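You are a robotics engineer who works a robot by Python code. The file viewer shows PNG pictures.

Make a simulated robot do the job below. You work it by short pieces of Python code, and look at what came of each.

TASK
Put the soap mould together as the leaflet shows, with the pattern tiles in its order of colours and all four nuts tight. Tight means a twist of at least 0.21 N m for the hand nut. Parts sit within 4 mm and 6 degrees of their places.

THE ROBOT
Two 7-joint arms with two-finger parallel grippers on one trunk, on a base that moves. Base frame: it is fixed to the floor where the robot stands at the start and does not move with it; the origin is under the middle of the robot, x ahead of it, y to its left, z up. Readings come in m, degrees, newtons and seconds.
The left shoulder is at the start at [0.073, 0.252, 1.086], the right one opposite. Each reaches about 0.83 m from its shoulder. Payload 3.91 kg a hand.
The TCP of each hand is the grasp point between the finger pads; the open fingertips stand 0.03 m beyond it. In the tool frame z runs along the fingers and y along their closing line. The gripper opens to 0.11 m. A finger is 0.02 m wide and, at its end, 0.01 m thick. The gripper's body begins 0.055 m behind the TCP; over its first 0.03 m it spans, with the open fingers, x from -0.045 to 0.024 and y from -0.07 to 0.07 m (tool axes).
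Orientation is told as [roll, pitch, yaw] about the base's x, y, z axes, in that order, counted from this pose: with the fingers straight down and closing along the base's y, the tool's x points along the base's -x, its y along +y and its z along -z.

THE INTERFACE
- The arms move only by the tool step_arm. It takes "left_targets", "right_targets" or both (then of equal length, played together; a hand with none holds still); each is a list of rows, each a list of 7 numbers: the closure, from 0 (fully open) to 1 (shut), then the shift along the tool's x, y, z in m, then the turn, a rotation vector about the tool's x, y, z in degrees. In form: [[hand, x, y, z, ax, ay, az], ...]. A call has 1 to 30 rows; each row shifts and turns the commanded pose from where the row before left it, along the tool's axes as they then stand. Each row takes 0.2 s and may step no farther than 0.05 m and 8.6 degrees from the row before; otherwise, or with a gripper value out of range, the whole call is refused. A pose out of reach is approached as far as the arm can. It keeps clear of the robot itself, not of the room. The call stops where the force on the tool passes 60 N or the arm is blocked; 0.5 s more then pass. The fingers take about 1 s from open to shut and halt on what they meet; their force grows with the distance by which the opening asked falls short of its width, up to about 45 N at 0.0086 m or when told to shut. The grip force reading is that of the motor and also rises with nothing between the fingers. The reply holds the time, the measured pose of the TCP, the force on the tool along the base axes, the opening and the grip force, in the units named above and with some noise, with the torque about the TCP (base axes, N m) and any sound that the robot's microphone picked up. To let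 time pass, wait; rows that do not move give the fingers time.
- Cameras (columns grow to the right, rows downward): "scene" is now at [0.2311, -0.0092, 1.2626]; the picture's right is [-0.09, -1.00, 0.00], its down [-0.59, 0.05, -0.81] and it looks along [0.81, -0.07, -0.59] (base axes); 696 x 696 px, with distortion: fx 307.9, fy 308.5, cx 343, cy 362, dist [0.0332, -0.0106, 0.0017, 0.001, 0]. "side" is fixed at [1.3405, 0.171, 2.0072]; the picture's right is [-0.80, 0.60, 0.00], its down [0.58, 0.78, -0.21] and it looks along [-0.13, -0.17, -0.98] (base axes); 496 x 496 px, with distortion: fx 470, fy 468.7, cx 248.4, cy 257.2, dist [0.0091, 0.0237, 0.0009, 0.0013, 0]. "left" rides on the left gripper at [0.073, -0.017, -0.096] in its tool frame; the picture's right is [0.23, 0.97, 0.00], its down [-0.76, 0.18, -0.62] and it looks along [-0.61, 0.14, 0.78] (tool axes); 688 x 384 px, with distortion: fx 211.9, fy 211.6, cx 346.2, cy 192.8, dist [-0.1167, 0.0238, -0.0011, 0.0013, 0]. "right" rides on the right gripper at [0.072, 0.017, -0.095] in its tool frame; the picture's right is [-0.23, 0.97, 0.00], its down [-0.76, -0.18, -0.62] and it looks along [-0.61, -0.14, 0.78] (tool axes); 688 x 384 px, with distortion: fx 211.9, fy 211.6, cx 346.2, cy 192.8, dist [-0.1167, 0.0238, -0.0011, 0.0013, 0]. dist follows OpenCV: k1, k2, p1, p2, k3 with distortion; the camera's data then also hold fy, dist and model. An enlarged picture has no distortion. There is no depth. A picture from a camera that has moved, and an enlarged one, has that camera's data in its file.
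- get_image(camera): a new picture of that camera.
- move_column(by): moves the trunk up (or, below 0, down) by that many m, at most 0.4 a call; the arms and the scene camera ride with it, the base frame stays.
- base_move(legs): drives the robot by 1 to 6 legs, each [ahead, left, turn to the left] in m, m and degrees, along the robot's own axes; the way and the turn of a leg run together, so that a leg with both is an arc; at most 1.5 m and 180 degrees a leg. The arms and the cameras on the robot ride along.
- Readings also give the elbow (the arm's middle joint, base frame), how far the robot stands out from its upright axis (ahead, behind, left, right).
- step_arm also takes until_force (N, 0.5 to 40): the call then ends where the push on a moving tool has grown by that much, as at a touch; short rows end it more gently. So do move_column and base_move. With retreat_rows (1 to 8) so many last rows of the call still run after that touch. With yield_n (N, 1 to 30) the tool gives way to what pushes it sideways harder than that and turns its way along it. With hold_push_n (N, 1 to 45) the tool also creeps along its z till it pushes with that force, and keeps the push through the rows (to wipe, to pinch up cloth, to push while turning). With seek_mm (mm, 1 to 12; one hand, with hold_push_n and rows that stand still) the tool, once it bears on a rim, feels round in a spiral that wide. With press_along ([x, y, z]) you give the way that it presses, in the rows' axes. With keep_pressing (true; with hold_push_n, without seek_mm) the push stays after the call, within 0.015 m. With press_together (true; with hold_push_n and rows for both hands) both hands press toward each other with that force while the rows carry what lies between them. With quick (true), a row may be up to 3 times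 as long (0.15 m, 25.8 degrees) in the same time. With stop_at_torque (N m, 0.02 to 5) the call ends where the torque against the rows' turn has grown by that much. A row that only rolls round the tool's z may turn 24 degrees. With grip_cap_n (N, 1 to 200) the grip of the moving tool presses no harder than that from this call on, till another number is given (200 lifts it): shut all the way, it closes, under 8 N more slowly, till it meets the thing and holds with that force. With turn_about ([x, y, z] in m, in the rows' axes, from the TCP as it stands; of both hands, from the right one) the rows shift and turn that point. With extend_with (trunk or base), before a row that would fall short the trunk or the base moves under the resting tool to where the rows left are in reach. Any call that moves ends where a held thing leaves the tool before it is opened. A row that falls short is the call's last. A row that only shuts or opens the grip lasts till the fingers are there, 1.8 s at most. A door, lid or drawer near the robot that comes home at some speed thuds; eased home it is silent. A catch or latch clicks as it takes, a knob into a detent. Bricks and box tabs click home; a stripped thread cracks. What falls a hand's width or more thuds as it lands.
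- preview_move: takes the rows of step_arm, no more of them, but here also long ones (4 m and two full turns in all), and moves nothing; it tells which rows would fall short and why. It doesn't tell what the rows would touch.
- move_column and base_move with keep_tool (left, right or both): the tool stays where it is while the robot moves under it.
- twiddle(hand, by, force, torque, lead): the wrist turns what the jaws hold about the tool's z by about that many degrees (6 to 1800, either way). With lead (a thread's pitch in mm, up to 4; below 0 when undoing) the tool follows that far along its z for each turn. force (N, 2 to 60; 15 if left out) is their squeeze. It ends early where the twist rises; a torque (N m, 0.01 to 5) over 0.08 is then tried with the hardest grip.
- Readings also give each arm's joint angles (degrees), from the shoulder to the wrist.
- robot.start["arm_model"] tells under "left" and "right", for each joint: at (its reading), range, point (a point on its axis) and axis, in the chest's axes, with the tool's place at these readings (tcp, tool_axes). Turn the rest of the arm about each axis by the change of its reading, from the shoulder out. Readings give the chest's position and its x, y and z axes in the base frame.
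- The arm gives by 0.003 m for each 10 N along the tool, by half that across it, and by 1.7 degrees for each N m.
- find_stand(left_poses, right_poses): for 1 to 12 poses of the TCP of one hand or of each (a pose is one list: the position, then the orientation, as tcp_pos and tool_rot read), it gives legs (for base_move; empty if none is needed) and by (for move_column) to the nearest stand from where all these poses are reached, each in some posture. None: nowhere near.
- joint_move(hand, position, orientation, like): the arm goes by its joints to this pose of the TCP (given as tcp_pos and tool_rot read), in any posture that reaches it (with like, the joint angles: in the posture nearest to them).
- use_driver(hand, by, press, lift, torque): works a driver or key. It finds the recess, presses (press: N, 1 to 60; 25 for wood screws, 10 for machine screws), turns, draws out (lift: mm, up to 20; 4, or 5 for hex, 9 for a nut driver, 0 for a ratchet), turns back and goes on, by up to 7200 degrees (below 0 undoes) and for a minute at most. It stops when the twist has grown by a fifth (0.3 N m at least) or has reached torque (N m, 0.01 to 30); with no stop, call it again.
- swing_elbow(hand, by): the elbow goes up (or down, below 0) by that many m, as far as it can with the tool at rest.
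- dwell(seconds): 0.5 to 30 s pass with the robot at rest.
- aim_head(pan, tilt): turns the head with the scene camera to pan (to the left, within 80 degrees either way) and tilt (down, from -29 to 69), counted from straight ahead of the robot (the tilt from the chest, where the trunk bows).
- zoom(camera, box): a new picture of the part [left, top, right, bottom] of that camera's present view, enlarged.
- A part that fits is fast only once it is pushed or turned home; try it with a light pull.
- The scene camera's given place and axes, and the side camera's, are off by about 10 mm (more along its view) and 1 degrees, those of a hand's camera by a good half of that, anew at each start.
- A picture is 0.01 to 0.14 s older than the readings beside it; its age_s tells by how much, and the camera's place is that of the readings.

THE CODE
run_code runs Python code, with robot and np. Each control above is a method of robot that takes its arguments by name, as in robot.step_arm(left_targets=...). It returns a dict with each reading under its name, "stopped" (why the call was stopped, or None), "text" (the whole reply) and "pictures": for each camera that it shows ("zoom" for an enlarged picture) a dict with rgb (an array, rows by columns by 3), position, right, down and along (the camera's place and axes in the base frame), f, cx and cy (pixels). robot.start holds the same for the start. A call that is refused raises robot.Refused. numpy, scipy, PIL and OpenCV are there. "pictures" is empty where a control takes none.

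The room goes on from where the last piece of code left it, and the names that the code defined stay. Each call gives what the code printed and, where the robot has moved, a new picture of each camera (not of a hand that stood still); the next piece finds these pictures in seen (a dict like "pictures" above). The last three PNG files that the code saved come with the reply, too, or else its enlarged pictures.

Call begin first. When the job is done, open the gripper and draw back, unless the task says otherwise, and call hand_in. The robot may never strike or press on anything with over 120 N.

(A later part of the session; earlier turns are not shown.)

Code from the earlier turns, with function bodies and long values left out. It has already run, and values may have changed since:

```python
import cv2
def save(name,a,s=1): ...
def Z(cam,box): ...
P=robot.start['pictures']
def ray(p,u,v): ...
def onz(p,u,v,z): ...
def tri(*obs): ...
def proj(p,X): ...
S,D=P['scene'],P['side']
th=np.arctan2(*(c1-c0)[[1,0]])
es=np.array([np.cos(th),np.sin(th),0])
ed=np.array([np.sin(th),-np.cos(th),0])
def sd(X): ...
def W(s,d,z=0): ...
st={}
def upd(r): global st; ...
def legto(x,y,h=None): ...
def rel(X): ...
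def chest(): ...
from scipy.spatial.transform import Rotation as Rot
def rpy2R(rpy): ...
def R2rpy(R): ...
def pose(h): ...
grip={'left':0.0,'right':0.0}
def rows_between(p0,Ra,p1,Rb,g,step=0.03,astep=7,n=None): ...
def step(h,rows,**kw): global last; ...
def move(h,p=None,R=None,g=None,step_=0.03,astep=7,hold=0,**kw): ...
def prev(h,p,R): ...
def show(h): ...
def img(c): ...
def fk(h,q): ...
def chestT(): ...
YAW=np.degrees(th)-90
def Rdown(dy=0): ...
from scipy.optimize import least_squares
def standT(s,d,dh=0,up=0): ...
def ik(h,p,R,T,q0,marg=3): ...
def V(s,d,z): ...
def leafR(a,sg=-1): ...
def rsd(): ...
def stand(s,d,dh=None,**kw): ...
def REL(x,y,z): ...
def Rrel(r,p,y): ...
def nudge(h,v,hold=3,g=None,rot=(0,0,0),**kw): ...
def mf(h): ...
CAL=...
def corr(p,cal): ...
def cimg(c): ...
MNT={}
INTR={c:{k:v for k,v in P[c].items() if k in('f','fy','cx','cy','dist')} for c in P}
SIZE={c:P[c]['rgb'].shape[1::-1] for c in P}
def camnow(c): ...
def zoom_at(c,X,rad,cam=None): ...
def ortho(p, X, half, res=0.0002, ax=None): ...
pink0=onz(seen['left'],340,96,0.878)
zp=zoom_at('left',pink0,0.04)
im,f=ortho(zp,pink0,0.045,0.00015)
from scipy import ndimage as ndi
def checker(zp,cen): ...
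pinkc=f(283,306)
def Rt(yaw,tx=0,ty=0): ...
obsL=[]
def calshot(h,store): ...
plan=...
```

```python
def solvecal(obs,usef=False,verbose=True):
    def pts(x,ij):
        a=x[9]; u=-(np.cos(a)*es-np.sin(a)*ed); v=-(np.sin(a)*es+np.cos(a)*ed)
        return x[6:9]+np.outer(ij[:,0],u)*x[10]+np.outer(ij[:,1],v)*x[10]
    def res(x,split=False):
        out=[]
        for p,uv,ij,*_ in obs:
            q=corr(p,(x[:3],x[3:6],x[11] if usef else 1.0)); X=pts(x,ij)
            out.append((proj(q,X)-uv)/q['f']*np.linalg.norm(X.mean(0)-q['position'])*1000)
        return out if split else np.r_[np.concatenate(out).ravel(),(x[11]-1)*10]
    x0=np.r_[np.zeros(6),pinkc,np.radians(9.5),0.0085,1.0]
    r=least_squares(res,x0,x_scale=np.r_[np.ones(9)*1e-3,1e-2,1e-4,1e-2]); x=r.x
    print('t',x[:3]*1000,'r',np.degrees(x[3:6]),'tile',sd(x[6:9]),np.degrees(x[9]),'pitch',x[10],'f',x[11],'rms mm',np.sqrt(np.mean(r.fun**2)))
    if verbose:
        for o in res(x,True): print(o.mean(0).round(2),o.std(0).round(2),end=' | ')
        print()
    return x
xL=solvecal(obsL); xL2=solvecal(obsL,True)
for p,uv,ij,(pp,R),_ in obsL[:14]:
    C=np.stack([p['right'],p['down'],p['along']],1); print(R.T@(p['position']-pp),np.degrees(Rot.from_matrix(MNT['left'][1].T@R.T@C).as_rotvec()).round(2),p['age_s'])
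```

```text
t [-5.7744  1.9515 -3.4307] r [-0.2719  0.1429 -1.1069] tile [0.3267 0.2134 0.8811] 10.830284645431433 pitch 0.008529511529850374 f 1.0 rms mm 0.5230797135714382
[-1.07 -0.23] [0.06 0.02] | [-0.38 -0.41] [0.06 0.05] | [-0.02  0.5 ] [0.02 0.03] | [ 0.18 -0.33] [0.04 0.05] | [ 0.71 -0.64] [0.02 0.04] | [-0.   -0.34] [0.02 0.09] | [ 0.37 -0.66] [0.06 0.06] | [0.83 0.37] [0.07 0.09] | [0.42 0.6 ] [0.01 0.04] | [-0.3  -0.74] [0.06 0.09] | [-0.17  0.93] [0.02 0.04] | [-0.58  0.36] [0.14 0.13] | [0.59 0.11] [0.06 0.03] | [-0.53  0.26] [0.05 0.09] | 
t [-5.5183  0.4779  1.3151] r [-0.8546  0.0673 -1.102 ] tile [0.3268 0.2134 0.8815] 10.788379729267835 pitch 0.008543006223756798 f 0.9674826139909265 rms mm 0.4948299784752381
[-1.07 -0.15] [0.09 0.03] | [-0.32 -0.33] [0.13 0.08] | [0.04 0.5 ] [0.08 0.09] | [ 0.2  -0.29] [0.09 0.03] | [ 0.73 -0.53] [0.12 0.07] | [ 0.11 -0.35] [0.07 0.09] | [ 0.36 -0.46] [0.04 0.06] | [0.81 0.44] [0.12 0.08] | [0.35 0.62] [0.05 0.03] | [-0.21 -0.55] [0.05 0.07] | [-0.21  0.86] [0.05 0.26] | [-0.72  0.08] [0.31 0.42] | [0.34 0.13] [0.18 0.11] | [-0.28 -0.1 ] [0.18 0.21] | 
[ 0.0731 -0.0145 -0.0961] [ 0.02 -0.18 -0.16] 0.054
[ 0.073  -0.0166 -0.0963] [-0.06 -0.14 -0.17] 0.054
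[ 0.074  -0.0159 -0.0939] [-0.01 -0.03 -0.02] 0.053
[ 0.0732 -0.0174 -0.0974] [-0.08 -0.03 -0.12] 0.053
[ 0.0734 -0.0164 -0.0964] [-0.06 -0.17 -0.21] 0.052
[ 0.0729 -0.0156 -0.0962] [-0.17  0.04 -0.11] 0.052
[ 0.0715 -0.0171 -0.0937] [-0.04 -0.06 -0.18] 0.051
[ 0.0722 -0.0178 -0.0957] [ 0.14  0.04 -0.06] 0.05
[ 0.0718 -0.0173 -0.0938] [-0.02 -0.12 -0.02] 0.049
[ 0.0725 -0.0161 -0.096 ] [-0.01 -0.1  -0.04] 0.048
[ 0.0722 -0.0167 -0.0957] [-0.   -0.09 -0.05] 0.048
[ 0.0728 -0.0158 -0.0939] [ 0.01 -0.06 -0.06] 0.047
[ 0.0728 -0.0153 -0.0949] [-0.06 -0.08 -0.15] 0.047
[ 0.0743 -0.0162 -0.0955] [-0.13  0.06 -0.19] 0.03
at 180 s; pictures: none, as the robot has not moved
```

```python
def toolfrom(p,h):
    C=np.stack([p['right'],p['down'],p['along']],1); U,_,Vt=np.linalg.svd(C); C=U@Vt
    R=C@MNT[h][1].T; return np.array(p['position'])-R@MNT[h][0],R
ts=[];Cs=[]
for p,uv,ij,(pp,R),_ in obsL:
    C=np.stack([p['right'],p['down'],p['along']],1); ts.append(R.T@(p['position']-pp)); Cs.append(R.T@C)
MNT['left']=(np.mean(ts,0),Rot.from_matrix(np.array(Cs)).mean().as_matrix()); print(MNT['left'],np.std(ts,0))
def blend(p,tp,h,w=0.5):
    pp,R=tp; t,C=MNT[h]; C1=np.stack([p['right'],p['down'],p['along']],1); C2=R@C
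    Cm=Rot.from_matrix(np.array([C1,C2])).mean(weights=[1-w+1e-9,w+1e-9]).as_matrix()
    return dict(p,position=(1-w)*np.array(p['position'])+w*(pp+R@t),right=Cm[:,0],down=Cm[:,1],along=Cm[:,2])
for w in [0,0.5,1]:
    x=solvecal([(blend(p,tp,'left',w),uv,ij) for p,uv,ij,tp,_ in obsL],verbose=False)
for i in range(4):
    p=img('left'); upd(robot.dwell(seconds=0.5)); print(p['position'],p['along'],st['left_tcp_pos'],st['left_tool_rot'],st['left_joint angles'],st['chest position'])
```

```text
(array([ 0.0728, -0.0163, -0.0954]), array([[ 0.227 , -0.7616, -0.607 ],
       [ 0.9739,  0.1778,  0.1411],
       [ 0.0004, -0.6232,  0.7821]])) [0.0008 0.0009 0.0011]
t [-5.7744  1.9515 -3.4307] r [-0.2719  0.1429 -1.1069] tile [0.3267 0.2134 0.8811] 10.830284635456348 pitch 0.008529511532168878 f 1.0 rms mm 0.5230797135260704
t [-5.6303  1.5412 -2.9664] r [-0.3028  0.076  -1.1275] tile [0.3267 0.2137 0.881 ] 10.815723420877157 pitch 0.008513933059186136 f 1.0 rms mm 0.4460857534094286
t [-5.4728  1.1846 -2.497 ] r [-0.3236  0.0052 -1.1473] tile [0.3266 0.2139 0.8809] 10.798341907785797 pitch 0.008497815760900205 f 1.0 rms mm 0.6542288452107289
[ 0.7864 -0.1187  1.0909] [ 0.5255  0.3368 -0.7813] [0.8512, -0.0788, 0.9953] [0.0, 0.0, 19.5] [117.9, 44.9, -93.4, 102.9, -86.9, 89.2, 8.0] [0.8057, 0.4337, 1.1786]
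[ 0.7865 -0.1187  1.0909] [ 0.5254  0.3367 -0.7814] [0.8513, -0.0788, 0.9954] [0.0, 0.0, 19.5] [117.9, 44.9, -93.4, 102.9, -86.9, 89.2, 8.0] [0.8057, 0.4337, 1.1786]
[ 0.7866 -0.1187  1.0909] [ 0.5254  0.3367 -0.7814] [0.8513, -0.0788, 0.9954] [0.0, 0.0, 19.5] [117.9, 44.9, -93.4, 102.9, -86.9, 89.2, 8.0] [0.8057, 0.4337, 1.1786]
[ 0.7866 -0.1187  1.091 ] [ 0.5254  0.3367 -0.7814] [0.8513, -0.0788, 0.9954] [0.0, 0.0, 19.5] [117.9, 44.9, -93.4, 102.9, -86.9, 89.2, 8.0] [0.8057, 0.4337, 1.1786]
at 182 s; pictures: scene, side
```

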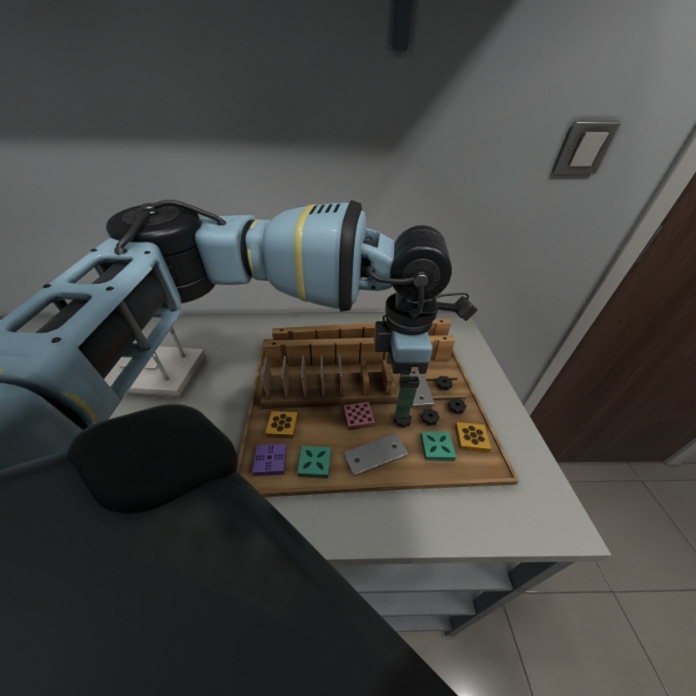

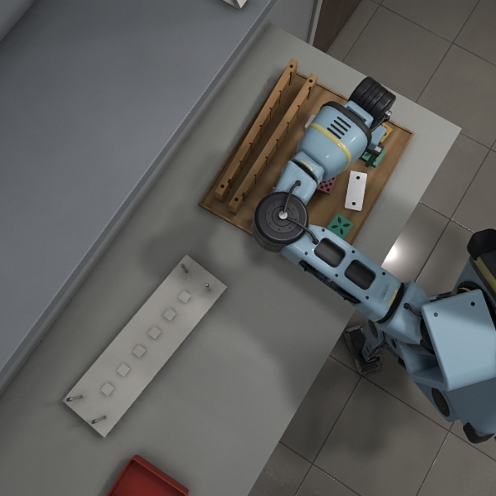

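```python
x=solvecal([(blend(p,tp,'left',0.4),uv,ij) for p,uv,ij,tp,_ in obsL],verbose=False); CAL['left']=(x[:3],x[3:6],1.0); pinkc=x[6:9].copy(); pinkang=np.degrees(x[9])
def fix(p,c):
    if c in MNT:
        b=blend(p,pose(c),c,0.4); q=corr(b,CAL[c]); q['tool']=toolfrom(b,c); return q
    return corr(p,CAL[c])
def cimg(c): return fix(img(c),c)
def zoom_at(c,X,rad=0.03,cam=None):
    cam=cam or camnow(c); X=np.array(X,float)
    pts=np.array([X+rad*np.array(v) for v in [(1,0,0),(-1,0,0),(0,1,0),(0,-1,0),(.7,.7,0),(-.7,.7,0),(.7,-.7,0),(-.7,-.7,0)]]) if X.ndim==1 else X
    uv=proj(cam,pts); lo=uv.min(0); hi=uv.max(0); Wd,H=SIZE[c]
    cen=(lo+hi)/2; w=max(hi[0]-lo[0],(hi[1]-lo[1])*Wd/H,Wd/6); hh=w*H/Wd
    if w>Wd*0.98: w=Wd*0.98; hh=w*H/Wd
    cen=np.clip(cen,[w/2,hh/2],[Wd-w/2,H-hh/2])
    return fix(Z(c,[float(cen[0]-w/2),float(cen[1]-hh/2),float(cen[0]+w/2),float(cen[1]+hh/2)]),c)
move('left',W(0.36,0.2,1.06),Rdown(90))
stand(0.72,-0.315,-40); show('left')
move('left',W(0.72,0.335,1.04),Rdown(90),hold=3); show('left')
m1=cimg('left'); im,f=ortho(m1,W(0.87,0.35,0.887),(0.25,0.1),0.0004); save('a.png',im)
```

```text
t [-5.6602  1.619  -3.0596] r [-0.2974  0.0897 -1.1235] tile [0.3267 0.2136 0.881 ] 10.818862601798571 pitch 0.008517091186615392 f 1.0 rms mm 0.43546428424037986
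stand [  0.7185  -0.3066 -40.0405] None t 3.0
left sdz [0.66   0.2116 1.0593] rot [-0.1, 0.0, 19.5] F [1.0, 0.6, 0.2] M [0.0, 0.05, 0.02] open 0.1104 gf 0.1 elb [0.9688 0.2184 1.2091] q [126.4, 60.4, -90.9, 116.0, -79.8, 96.5, 6.3]
left sdz [0.7202 0.3357 1.0395] rot [0.0, 0.0, 19.5] F [0.7, 0.2, 1.0] M [0.0, -0.02, -0.02] open 0.1104 gf 0.1 elb [0.9968 0.2058 1.189 ] q [122.0, 66.4, -90.4, 96.7, -85.8, 96.9, -19.3]
at 188 s; pictures: scene, right, left, side, a.png
```

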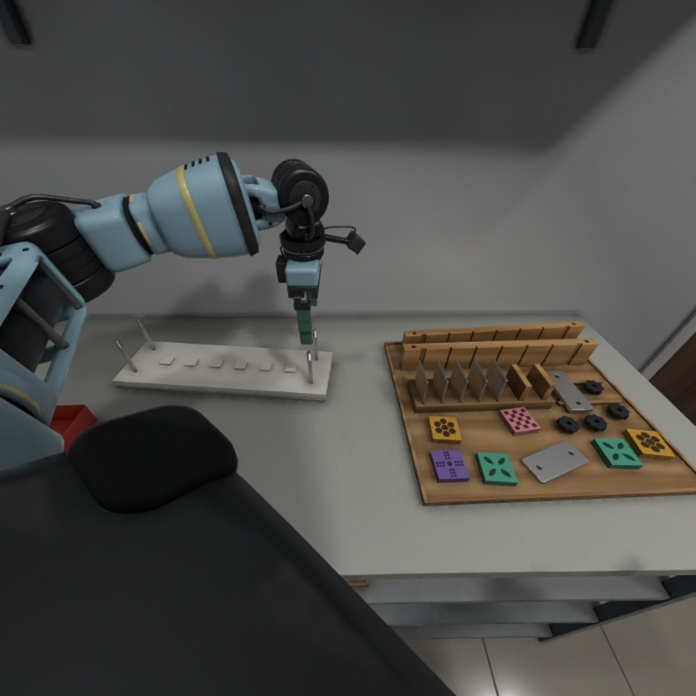

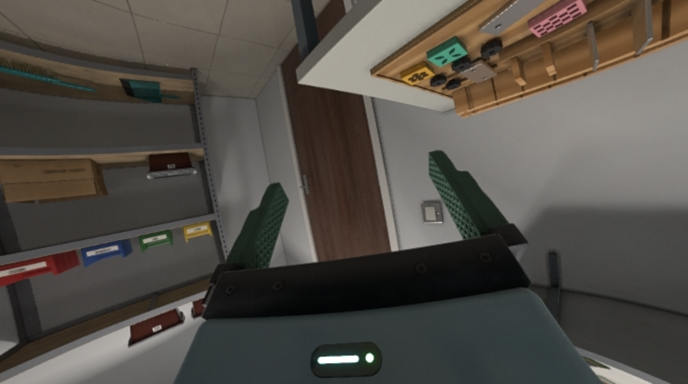

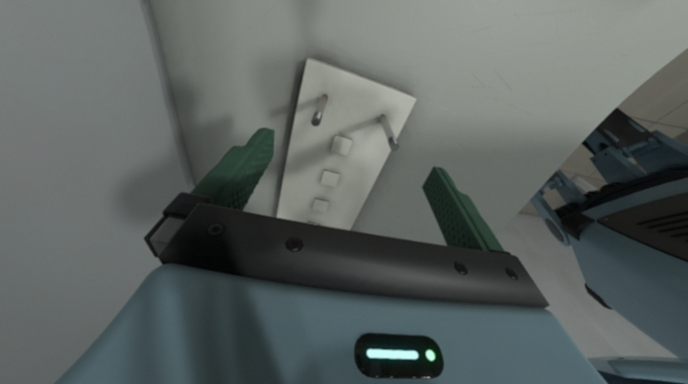

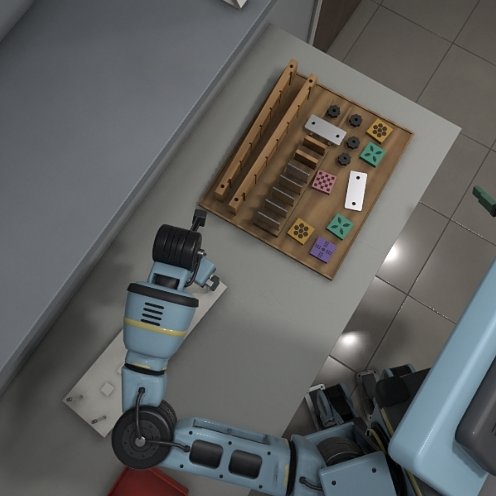

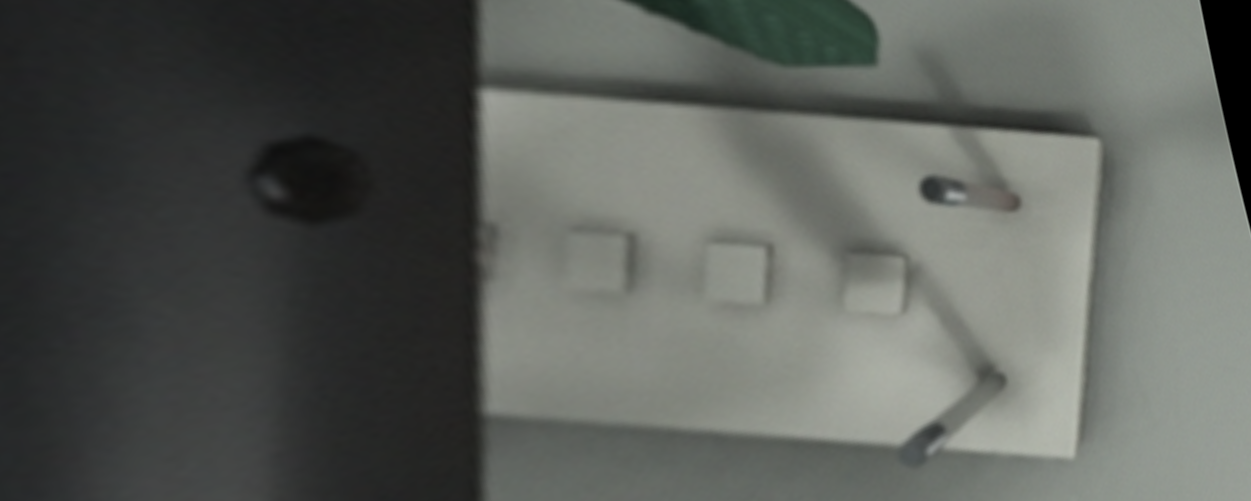

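```python
MV={}
def view(name,s,d,z,yaw,pts):
    move('left',W(s,d,z),Rdown(yaw),hold=3)
    MV[name]=zoom_at('left',np.array(pts))
def boxpts(s0,s1,d0,d1,z0,z1): return [W(s,d,z) for s in (s0,s1) for d in (d0,d1) for z in (z0,z1)]
Rb=boxpts(0.70,0.80,0.295,0.385,0.887,0.97); Lb=boxpts(1.0,1.1,0.32,0.41,0.887,0.97)
view('R90',0.70,0.335,1.04,90,Rb); view('R0',0.74,0.30,1.04,0,Rb); view('R180',0.74,0.38,1.04,180,Rb)
view('L180',1.05,0.40,1.04,180,Lb); view('L90',1.01,0.36,1.04,90,Lb); view('L0',1.05,0.33,1.04,0,Lb); show('left')
def mosaic(ims,nc):
    h=max(i.shape[0] for i in ims); w=max(i.shape[1] for i in ims); nr=-(-len(ims)//nc); o=np.zeros((nr*h,nc*w,3),np.uint8)
    for k,i in enumerate(ims): o[k//nc*h:k//nc*h+i.shape[0],k%nc*w:k%nc*w+i.shape[1]]=i
    return o
save('a.png',mosaic([MV[k]['rgb'] for k in ['R90','L90','R0','L0','R180','L180']],2))
```

```text
left sdz [1.0514 0.3284 1.0397] rot [-0.4, -0.1, -70.1] F [0.2, 0.5, 0.2] M [-0.02, -0.01, 0.02] open 0.1104 gf 0.0 elb [1.1697 0.0482 1.1639] q [119.8, 107.6, -83.4, 96.6, -90.1, 102.2, -150.4]
at 208 s; pictures: scene, left, side, a.png
```

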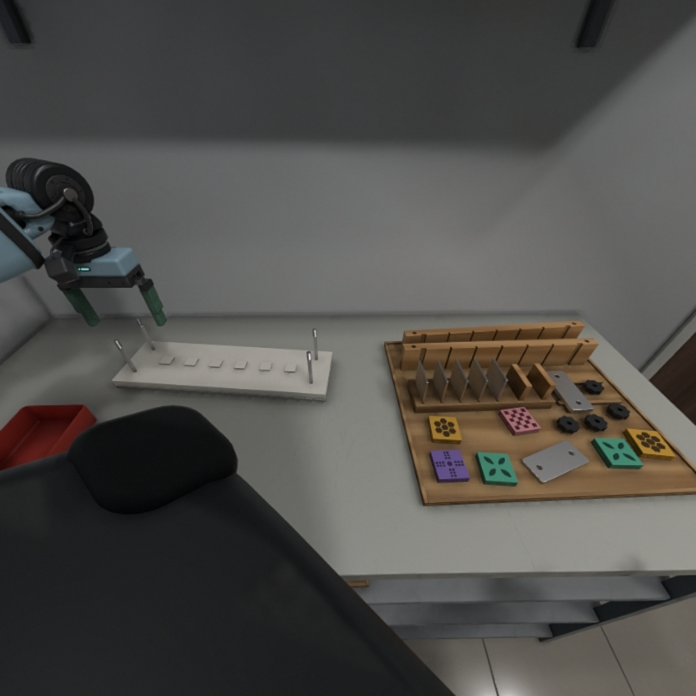

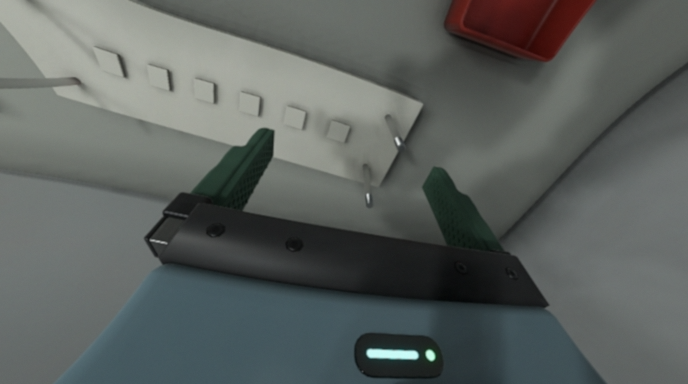

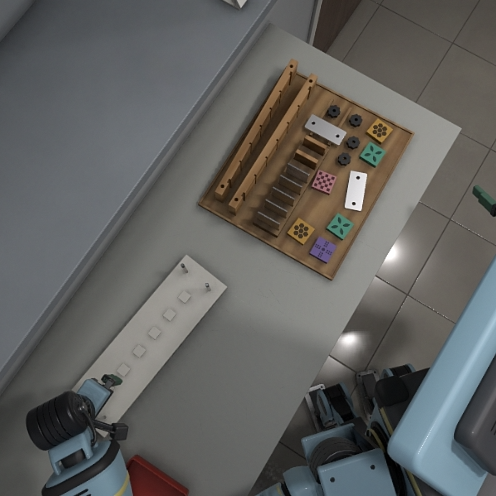

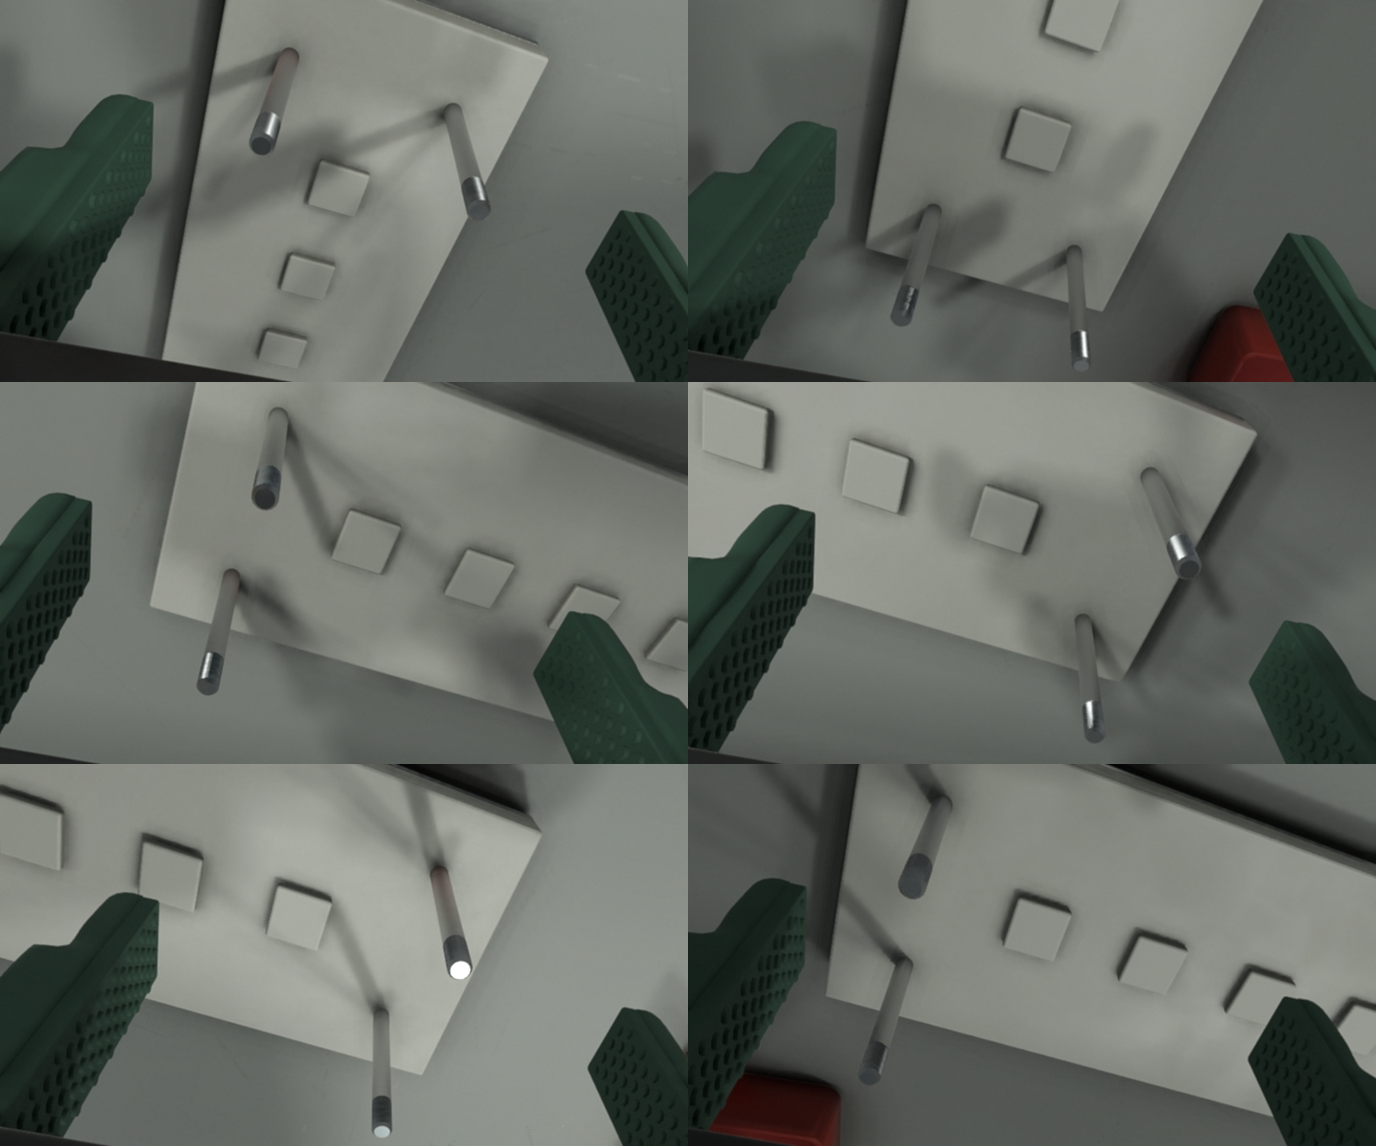

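```python
off={'R90':(0,0),'L90':(688,0),'R0':(0,382),'L0':(688,382),'R180':(0,764),'L180':(688,764)}
print(MV['R90']['rgb'].shape)
def T3(**kw): 
    X,e=tri(*[(MV[k],v[0]-off[k][0],v[1]-off[k][1]) for k,v in kw.items()]); return X,np.round(np.array(e)*1000,2)
mid=lambda *a: tuple(np.mean(a,0))
F={}
F['RB']=T3(R90=(262,143),R0=(207.5,686),R180=(460,970)); F['RF']=T3(R90=(478.5,209),R0=(265,497),R180=(382,1131))
F['LB']=T3(L90=(901,318),L0=(1095,734),L180=(913,886)); F['LF']=T3(L90=(1081,365),L0=(1189,568),L180=(869,1076))
F['b1']=T3(R90=mid((318,161),(369,175),(354,215),(307,203)),R0=mid((350,510),(401,527),(381,574),(332,557)),R180=mid((277,886),(331,903),(318,950),(267,935)))
F['b6']=T3(L90=mid((1020,109),(1071,124),(1054,171),(1005,157)),L0=mid((985,486),(1038,503),(1022,553),(971,536)),L180=mid((1017,898),(1070,913),(1053,961),(1004,945)))
F['cRF']=T3(R90=(548,58),R180=(420,1075)); F['cRB']=T3(R0=(151,605),R180=(541,831)); F['cLB']=T3(L90=(866,246),L0=(1120,681)); F['cLF']=T3(L90=(1102,310),L0=(1256,433),L180=(827,996))
for k,(X,e) in F.items(): print(k,sd(X),e)
MO=np.mean([F[k][0] for k in('RB','RF','LB','LF')],0); mu=F['LB'][0]+F['LF'][0]-F['RB'][0]-F['RF'][0]; mu[2]=0; mu/=np.linalg.norm(mu); mv=np.array([mu[1],-mu[0],0])
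def uv_(X): X=np.array(X); return np.array([(X-MO)@mu,(X-MO)@mv,X[2]])
def M(u,v,z): X=MO+u*mu+v*mv; X[2]=z; return X
MYAW=np.degrees(np.arctan2(mu[1],mu[0])-th); print('mould yaw',MYAW)
for k,(X,e) in F.items(): print(k,uv_(X))
```

```text
(382, 688, 3)
RB [0.715  0.3684 0.9683] [0.84 0.77 0.17]
RF [0.7205 0.2965 0.9686] [0.75 0.79 0.15]
LB [1.0883 0.3996 0.9683] [0.68 0.61 0.95]
LF [1.0939 0.3274 0.9692] [0.67 0.4  0.83]
b1 [0.7684 0.3366 0.8907] [0.41 0.31 0.22]
b6 [1.0407 0.3598 0.8905] [0.25 0.3  0.37]
cRF [0.6907 0.2649 0.8851] [0.56 0.56]
cRB [0.6813 0.3951 0.8858] [0.5 0.5]
cLB [1.1188 0.4305 0.886 ] [0.46 0.46]
cLF [1.127  0.302  0.8882] [0.44 0.31 0.27]
mould yaw -4.756375593016823
RB [-0.1871  0.0361  0.9683]
RF [-0.1876 -0.0361  0.9686]
LB [0.1875 0.0362 0.9683]
LF [ 0.1871 -0.0362  0.9692]
b1 [-0.1365 -0.0001  0.8907]
b6 [0.1367 0.0005 0.8905]
cRF [-0.2199 -0.065   0.8851]
cRB [-0.2184  0.0655  0.8858]
cLB [0.2204 0.0645 0.886 ]
cLF [ 0.218  -0.0642  0.8882]
at 208 s; pictures: none, as the robot has not moved
```

```python
move('left',W(0.85,0.25,1.06),Rdown(45))
stand(0.52,-0.315,-42)
TV={}
move('left',W(0.44,0.2,1.08),Rdown(0),hold=3); TV['a']=zoom_at('left',np.array(boxpts(0.3,0.56,0.07,0.3,0.87,0.88)))
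move('left',W(0.21,0.2,1.08),Rdown(0),hold=3); TV['b']=zoom_at('left',np.array(boxpts(0.07,0.33,0.07,0.32,0.87,0.88))); show('left')
def grid(im,f,z,stepm=0.05):
    im=im.copy(); h,w=im.shape[:2]; a=sd(f(0,0)); b=sd(f(w-1,h-1))
    for s in np.arange(np.ceil(b[0]/stepm)*stepm,a[0],stepm):
        x=int((a[0]-s)/(a[0]-b[0])*(w-1)); cv2.line(im,(x,0),(x,8),(255,255,0),1); cv2.putText(im,'%.2f'%s,(x-16,22),0,0.4,(255,255,0),1)
    for d in np.arange(np.ceil(b[1]/stepm)*stepm,a[1],stepm):
        y=int((a[1]-d)/(a[1]-b[1])*(h-1)); cv2.line(im,(0,y),(8,y),(255,255,0),1); cv2.putText(im,'%.2f'%d,(10,y+4),0,0.4,(255,255,0),1)
    return im
ia,fa=ortho(TV['a'],W(0.43,0.2,0.881),(0.14,0.15),0.0005); ib,fb=ortho(TV['b'],W(0.2,0.2,0.881),(0.14,0.15),0.0005)
save('a.png',mosaic([grid(ia,fa,0),grid(ib,fb,0)],2))
```

```text
stand [  0.5222  -0.3178 -42.1405] None t 2.5
left sdz [0.2096 0.1991 1.0797] rot [-0.3, 0.2, -70.4] F [-0.4, -0.5, -0.2] M [-0.03, 0.0, 0.02] open 0.1104 gf 0.0 elb [0.5138 0.1843 1.21  ] q [120.0, 18.6, -81.7, 68.7, -88.1, 101.5, -87.2]
at 217 s; pictures: scene, right, left, side, a.png
```

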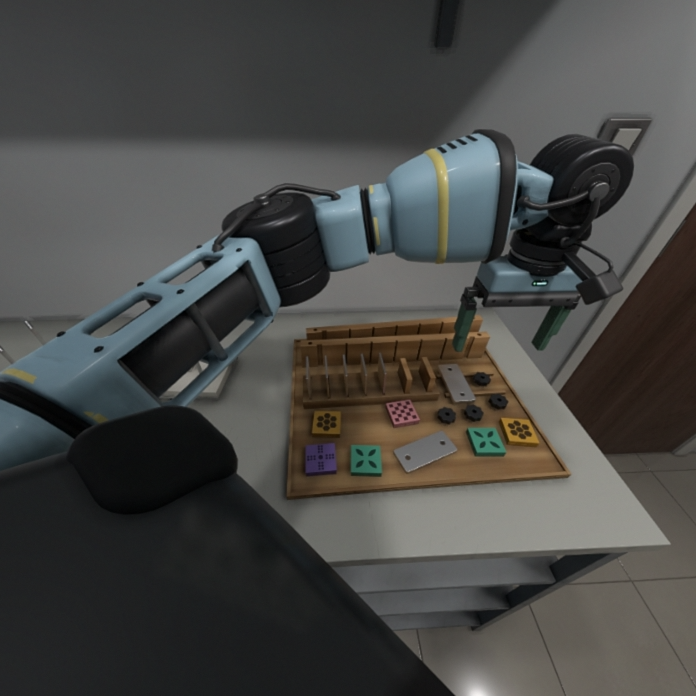

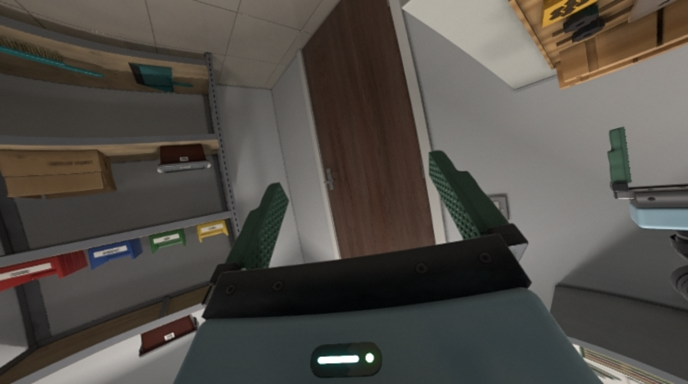

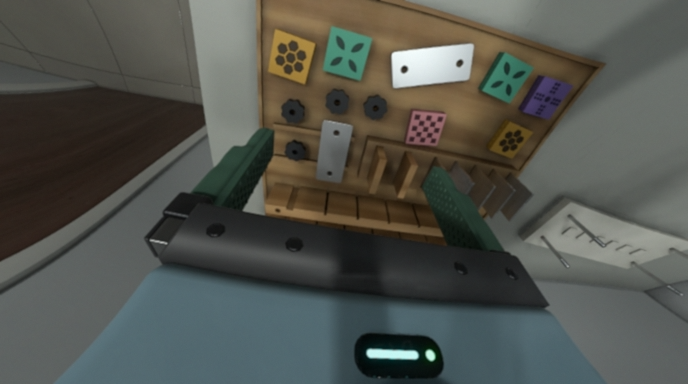

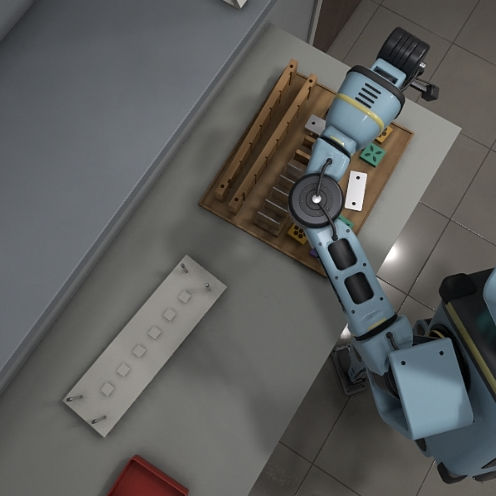

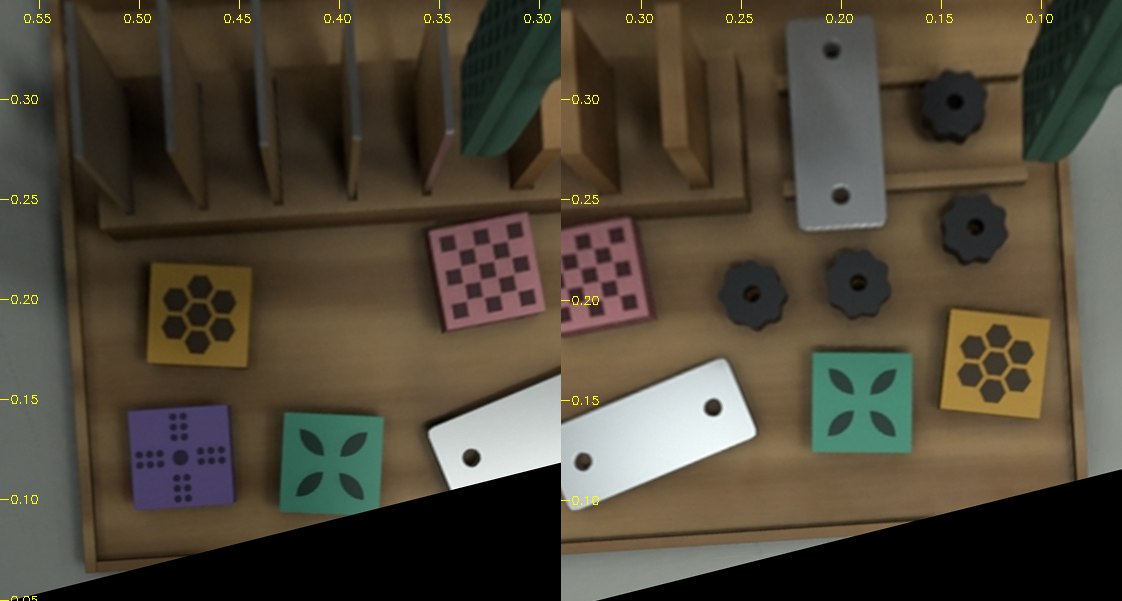

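```python
move('left',W(0.40,0.185,1.03),Rdown(0),g=0.8)
move('left',W(0.40,0.185,0.925),Rdown(0),hold=3); show('left')
sc=cimg('scene'); pp,R=pose('left'); zs=zoom_at('scene',np.array([pp+R@np.array([0,y,z]) for y in(-0.05,0.05) for z in(-0.07,0.05)]),cam=sc); save('a.png',zs['rgb'])
def down(h,dz,stepm=0.0015,force=3,g=None,**kw):
    p,R=pose(h); g=grip[h] if g is None else g; n=int(np.ceil(dz/stepm))
    r=step(h,[[g]+[float(x) for x in R.T@np.array([0,0,-dz/n])]+[0,0,0]]*n,until_force=force,**kw); return r['stopped'] is not None
down('left',0.04,0.0014); show('left'); p=cimg('left'); print(sd(p['tool'][0]))
for i in range(3):
    nudge('left',[0,0,-0.0007]); print(sd(st['left_tcp_pos']),mf('left'))
p=cimg('left'); print(sd(p['tool'][0]))
nudge('left',[0,0,0.03])
```

```text
left sdz [0.4002 0.1854 0.9224] rot [0.6, -0.3, -70.4] F [-0.3, 0.3, 0.1] M [0.01, 0.02, 0.0] open 0.0219 gf 0.0 elb [0.7005 0.2223 1.1311] q [103.8, 52.5, -87.6, 113.1, -97.8, 88.0, -77.2]
STOP: stopped in row 20 (left hand): the force on the tool changed by as much as was asked; the commanded pose now lies on the row's line, as far along as the tool got
left sdz [0.3981 0.1855 0.8985] rot [0.6, -0.3, -70.4] F [-0.5, -0.6, -0.1] M [0.02, 0.01, -0.02] open 0.0219 gf 0.1 elb [0.7011 0.223  1.1206] q [101.3, 51.9, -88.6, 112.0, -100.4, 85.7, -77.5]
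[0.399  0.1849 0.8977]
[0.3984 0.1855 0.8984] [-1.91 -0.59  2.36]
[0.3985 0.1856 0.8984] [-1.87 -0.84  2.86]
[0.3987 0.1855 0.8984] [-1.79 -0.82  4.79]
[0.3992 0.1853 0.8976]
at 229 s; pictures: scene, left, side, a.png
```

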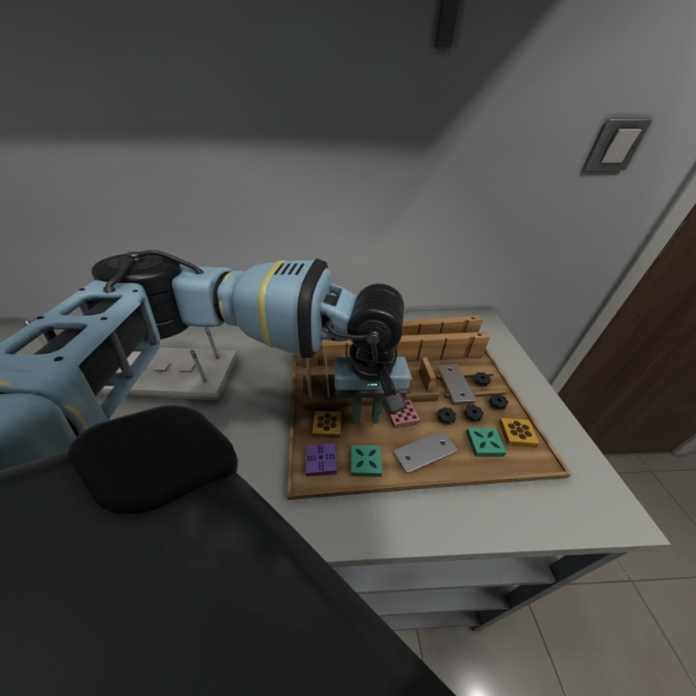

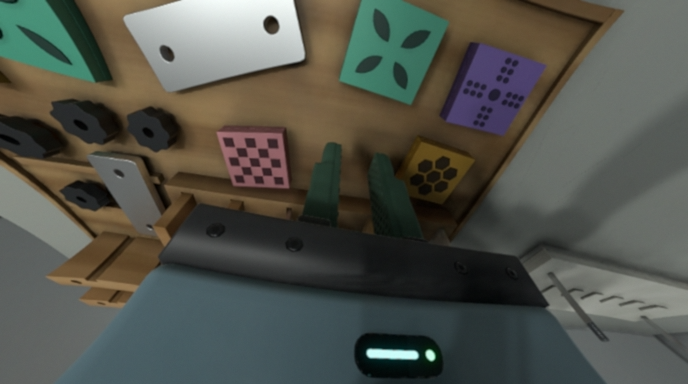

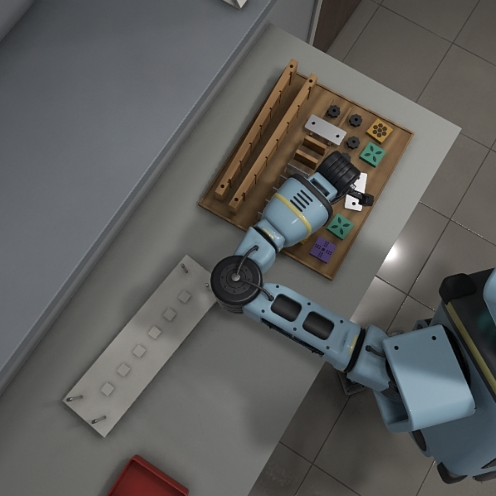

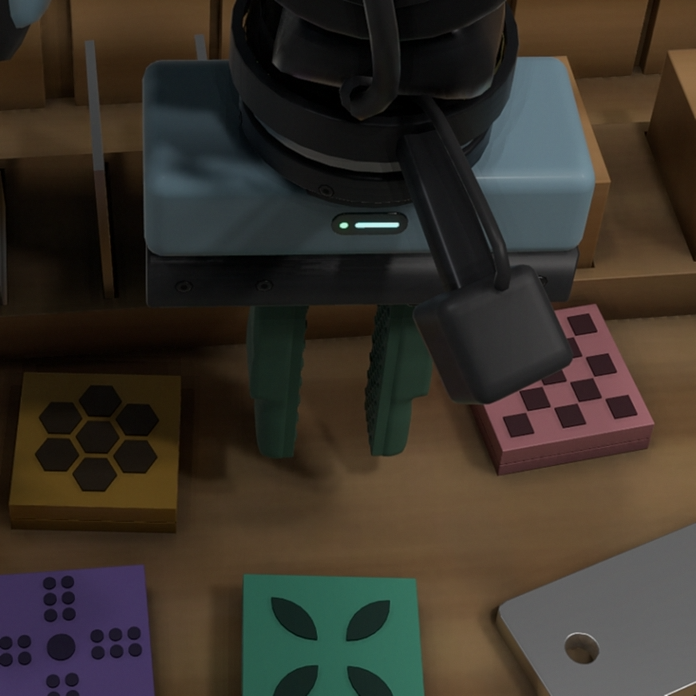

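```python
ZF=0.868; ZT=0.881
def axes(ang):  # unit vectors: a to the left, b to the back, turned by ang about z
    Rz=Rot.from_euler('z',ang,degrees=True).as_matrix(); return Rz@es,Rz@ed
def find_tile(zp,X,ang,fold,show_=None):
    X=np.array(X,float); res=0.00012
    for it in range(4):
        a,b=axes(ang); im,f=ortho(zp,X,0.032,res,ax=a); n=im.shape[0]; c=(n-1)/2
        g=cv2.GaussianBlur(im.astype(np.float32).sum(2),(0,0),1.2)
        bg=cv2.morphologyEx(g,cv2.MORPH_CLOSE,cv2.getStructuringElement(cv2.MORPH_ELLIPSE,(121,121)))
        r=g/np.maximum(bg,1); yy,xx=np.mgrid[:n,:n]; lim=0.0232/res
        core=(abs(xx-c)<lim)&(abs(yy-c)<lim)
        lo=np.percentile(r[core],4); hi=np.percentile(r[core],70); dark=core&(r<(lo+hi)/2)
        lab,k=ndi.label(ndi.binary_opening(dark,iterations=3))
        if it>0 or True:
            edge=np.unique(lab[core&~ndi.binary_erosion(core,iterations=1)]); dark=(lab>0)&~(np.isin(lab,edge)&(it>1))
        zc=(xx[dark]-c)-1j*(yy[dark]-c); m=zc.mean(); mom=((zc-m)**fold).sum()
        if fold==6: da=np.degrees(np.angle(-mom))/6
        else: da=np.degrees(np.angle(mom**2))/8
        X=f(c+m.real,c-m.imag); 
        if it>0: ang+=da
    if show_:
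        a,b=axes(ang); im,f=ortho(zp,X,0.036,0.0002,ax=a); cv2.rectangle(im,(55,55),(305,305),(255,255,255),1); show_.append(im)
    return X,ang
TILES={'yA':(W(0.470,0.193,ZT),-2,6),'pu':(W(0.479,0.121,ZT),3,4),'gA':(W(0.404,0.118,ZT),-3,4),'pk':(W(0.327,0.2136,ZT),10.8,4),'gB':(W(0.19,0.149,ZT),0,4),'yB':(W(0.123,0.168,ZT),-6,6)}
move('left',W(0.42,0.175,0.99),Rdown(0),g=0.0,hold=3)
sh=[None]
for k in ['yA','pu','gA','pk']:
    X,ang,fold=TILES[k]; X,ang=find_tile(zoom_at('left',X,0.04),X,ang,fold,sh); print(k,sd(X),ang); TILES[k]=(X,ang,fold)
save('a.png',mosaic(sh[1:],4))
```

```text
yA [0.4711 0.193  0.881 ] -2.696940991162311
pu [0.4801 0.1213 0.881 ] 3.746097234850994
gA [0.4045 0.1179 0.881 ] -2.873878525741064
pk [0.3327 0.2073 0.881 ] 13.779159709597078
at 230 s; pictures: scene, left, side, a.png
```

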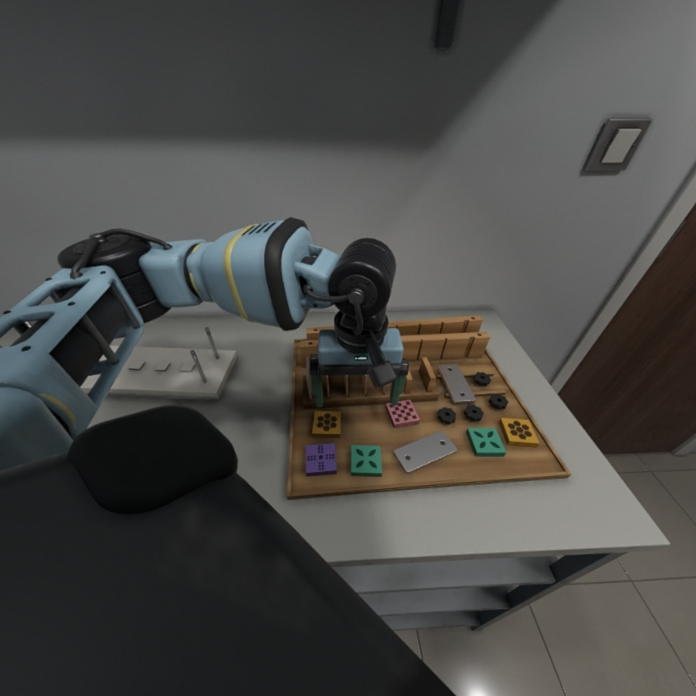

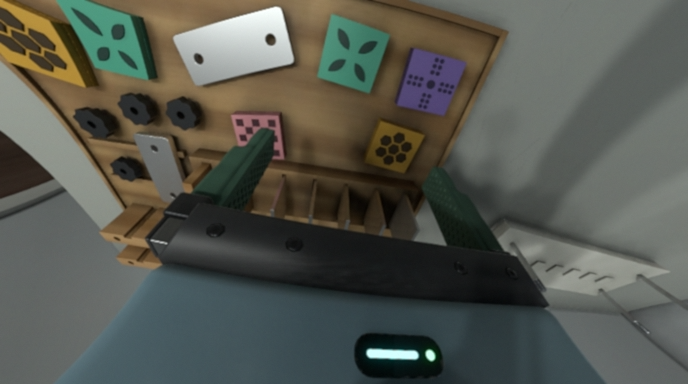

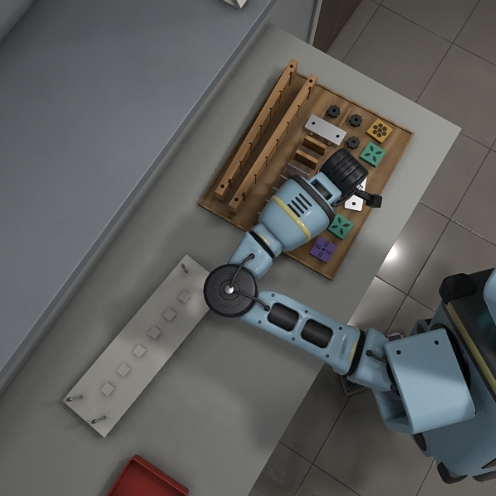

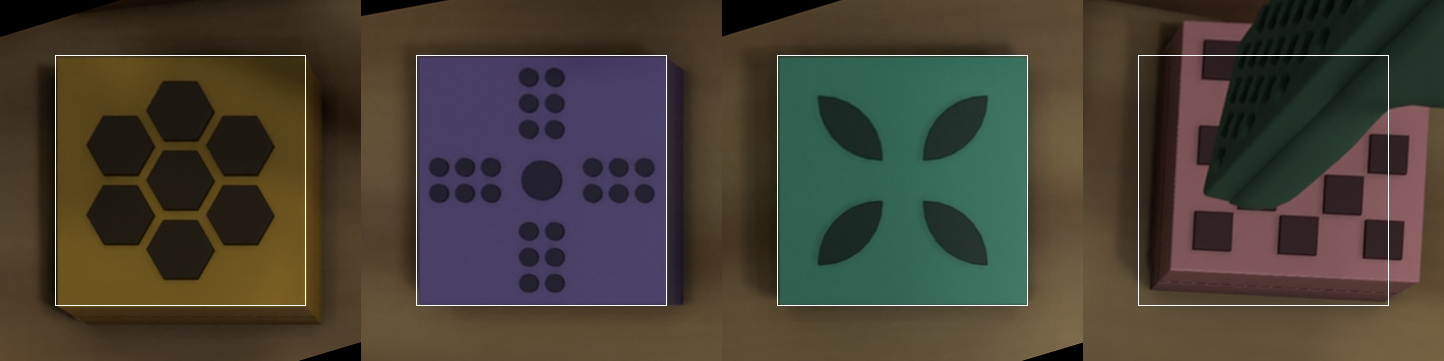

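```python
TILES['pk']=(pinkc.copy(),10.8,4)
def G(w): return float(1-w/0.11)
def toolnow(h): return cimg(h)['tool']
def goto_rel(h,tool,p,R,hold=3,g=None,step_=0.02,astep=6,**kw):
    # move from the estimated pose 'tool' to (p,R)
    g=grip[h] if g is None else g
    return step(h,rows_between(tool[0],tool[1],np.array(p,float),R,g,step_,astep)+[[g,0,0,0,0,0,0]]*hold,**kw)
def at_z(X,z): X=np.array(X,float); X[2]=z; return X
def yaw_of(R): return (np.degrees(np.arctan2(-R[1,0],-R[0,0]))-YAW+180)%360-180
held={}
def pick_tile(k,turn,w=0.062,shift=0):
    h='left'; X,ang,fold=TILES[k]; sh=[None]
    move(h,at_z(X,max(1.0,min(pose(h)[0][2],1.03))),Rdown(ang+turn),g=G(w))
    move(h,at_z(X,0.94),Rdown(ang+turn),hold=3)
    zp=zoom_at(h,X,0.04); X,ang=find_tile(zp,X,ang,fold,sh); R=Rdown(ang+turn); print('tile',sd(X),ang)
    goto_rel(h,zp['tool'],at_z(X,0.92)+R[:,1]*shift,R)
    zp=zoom_at(h,X,0.04); X2,ang2=find_tile(zp,X,ang,fold); print('tile',sd(X2),ang2,'tool',sd(zp['tool'][0]))
    goto_rel(h,zp['tool'],at_z(X2,0.9005)+R[:,1]*shift,R,step_=0.004,hold=1,until_force=4)
    if st['stopped']: show(h); return False
    step(h,[[1,0,0,0,0,0,0]]*3,grip_cap_n=25); show(h)
    zp=zoom_at(h,X2,0.04); X3,ang3=find_tile(zp,X2,ang,fold,sh); pp,RR=zp['tool']
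    held.update(k=k,p=RR.T@(X3-pp),dang=ang3+turn-yaw_of(RR),turn=turn,fold=fold); held['dang']=(held['dang']+45)%90-45; print('held',held)
    move(h,at_z(pp,1.03),step_=0.02); show(h)
    save('a.png',mosaic(sh[1:],4)); return True
pick_tile('yA',0)
```

```text
tile [0.471  0.1918 0.881 ] -2.7202861676005408
tile [0.4706 0.1921 0.881 ] -2.8151283572757353 tool [0.471  0.1915 0.92  ]
left sdz [0.4706 0.1917 0.9001] rot [0.0, -0.2, -73.0] F [-0.2, 0.6, 0.6] M [-0.05, 0.01, -0.01] open 0.0492 gf 21.9 elb [0.7772 0.2036 1.1285] q [98.2, 65.0, -86.6, 120.7, -101.0, 84.3, -84.4]
held {'k': 'yA', 'p': array([0.    , 0.0009, 0.0198]), 'dang': np.float64(-0.3705386875819201), 'turn': 0, 'fold': 6}
left sdz [0.4703 0.193  1.0314] rot [0.0, -0.2, -73.0] F [-0.3, -0.3, 0.4] M [-0.02, 0.02, 0.0] open 0.0492 gf 21.6 elb [0.7743 0.2096 1.173 ] q [112.6, 65.2, -78.8, 121.6, -85.0, 99.0, -83.7]
at 238 s; pictures: scene, left, side, a.png
```

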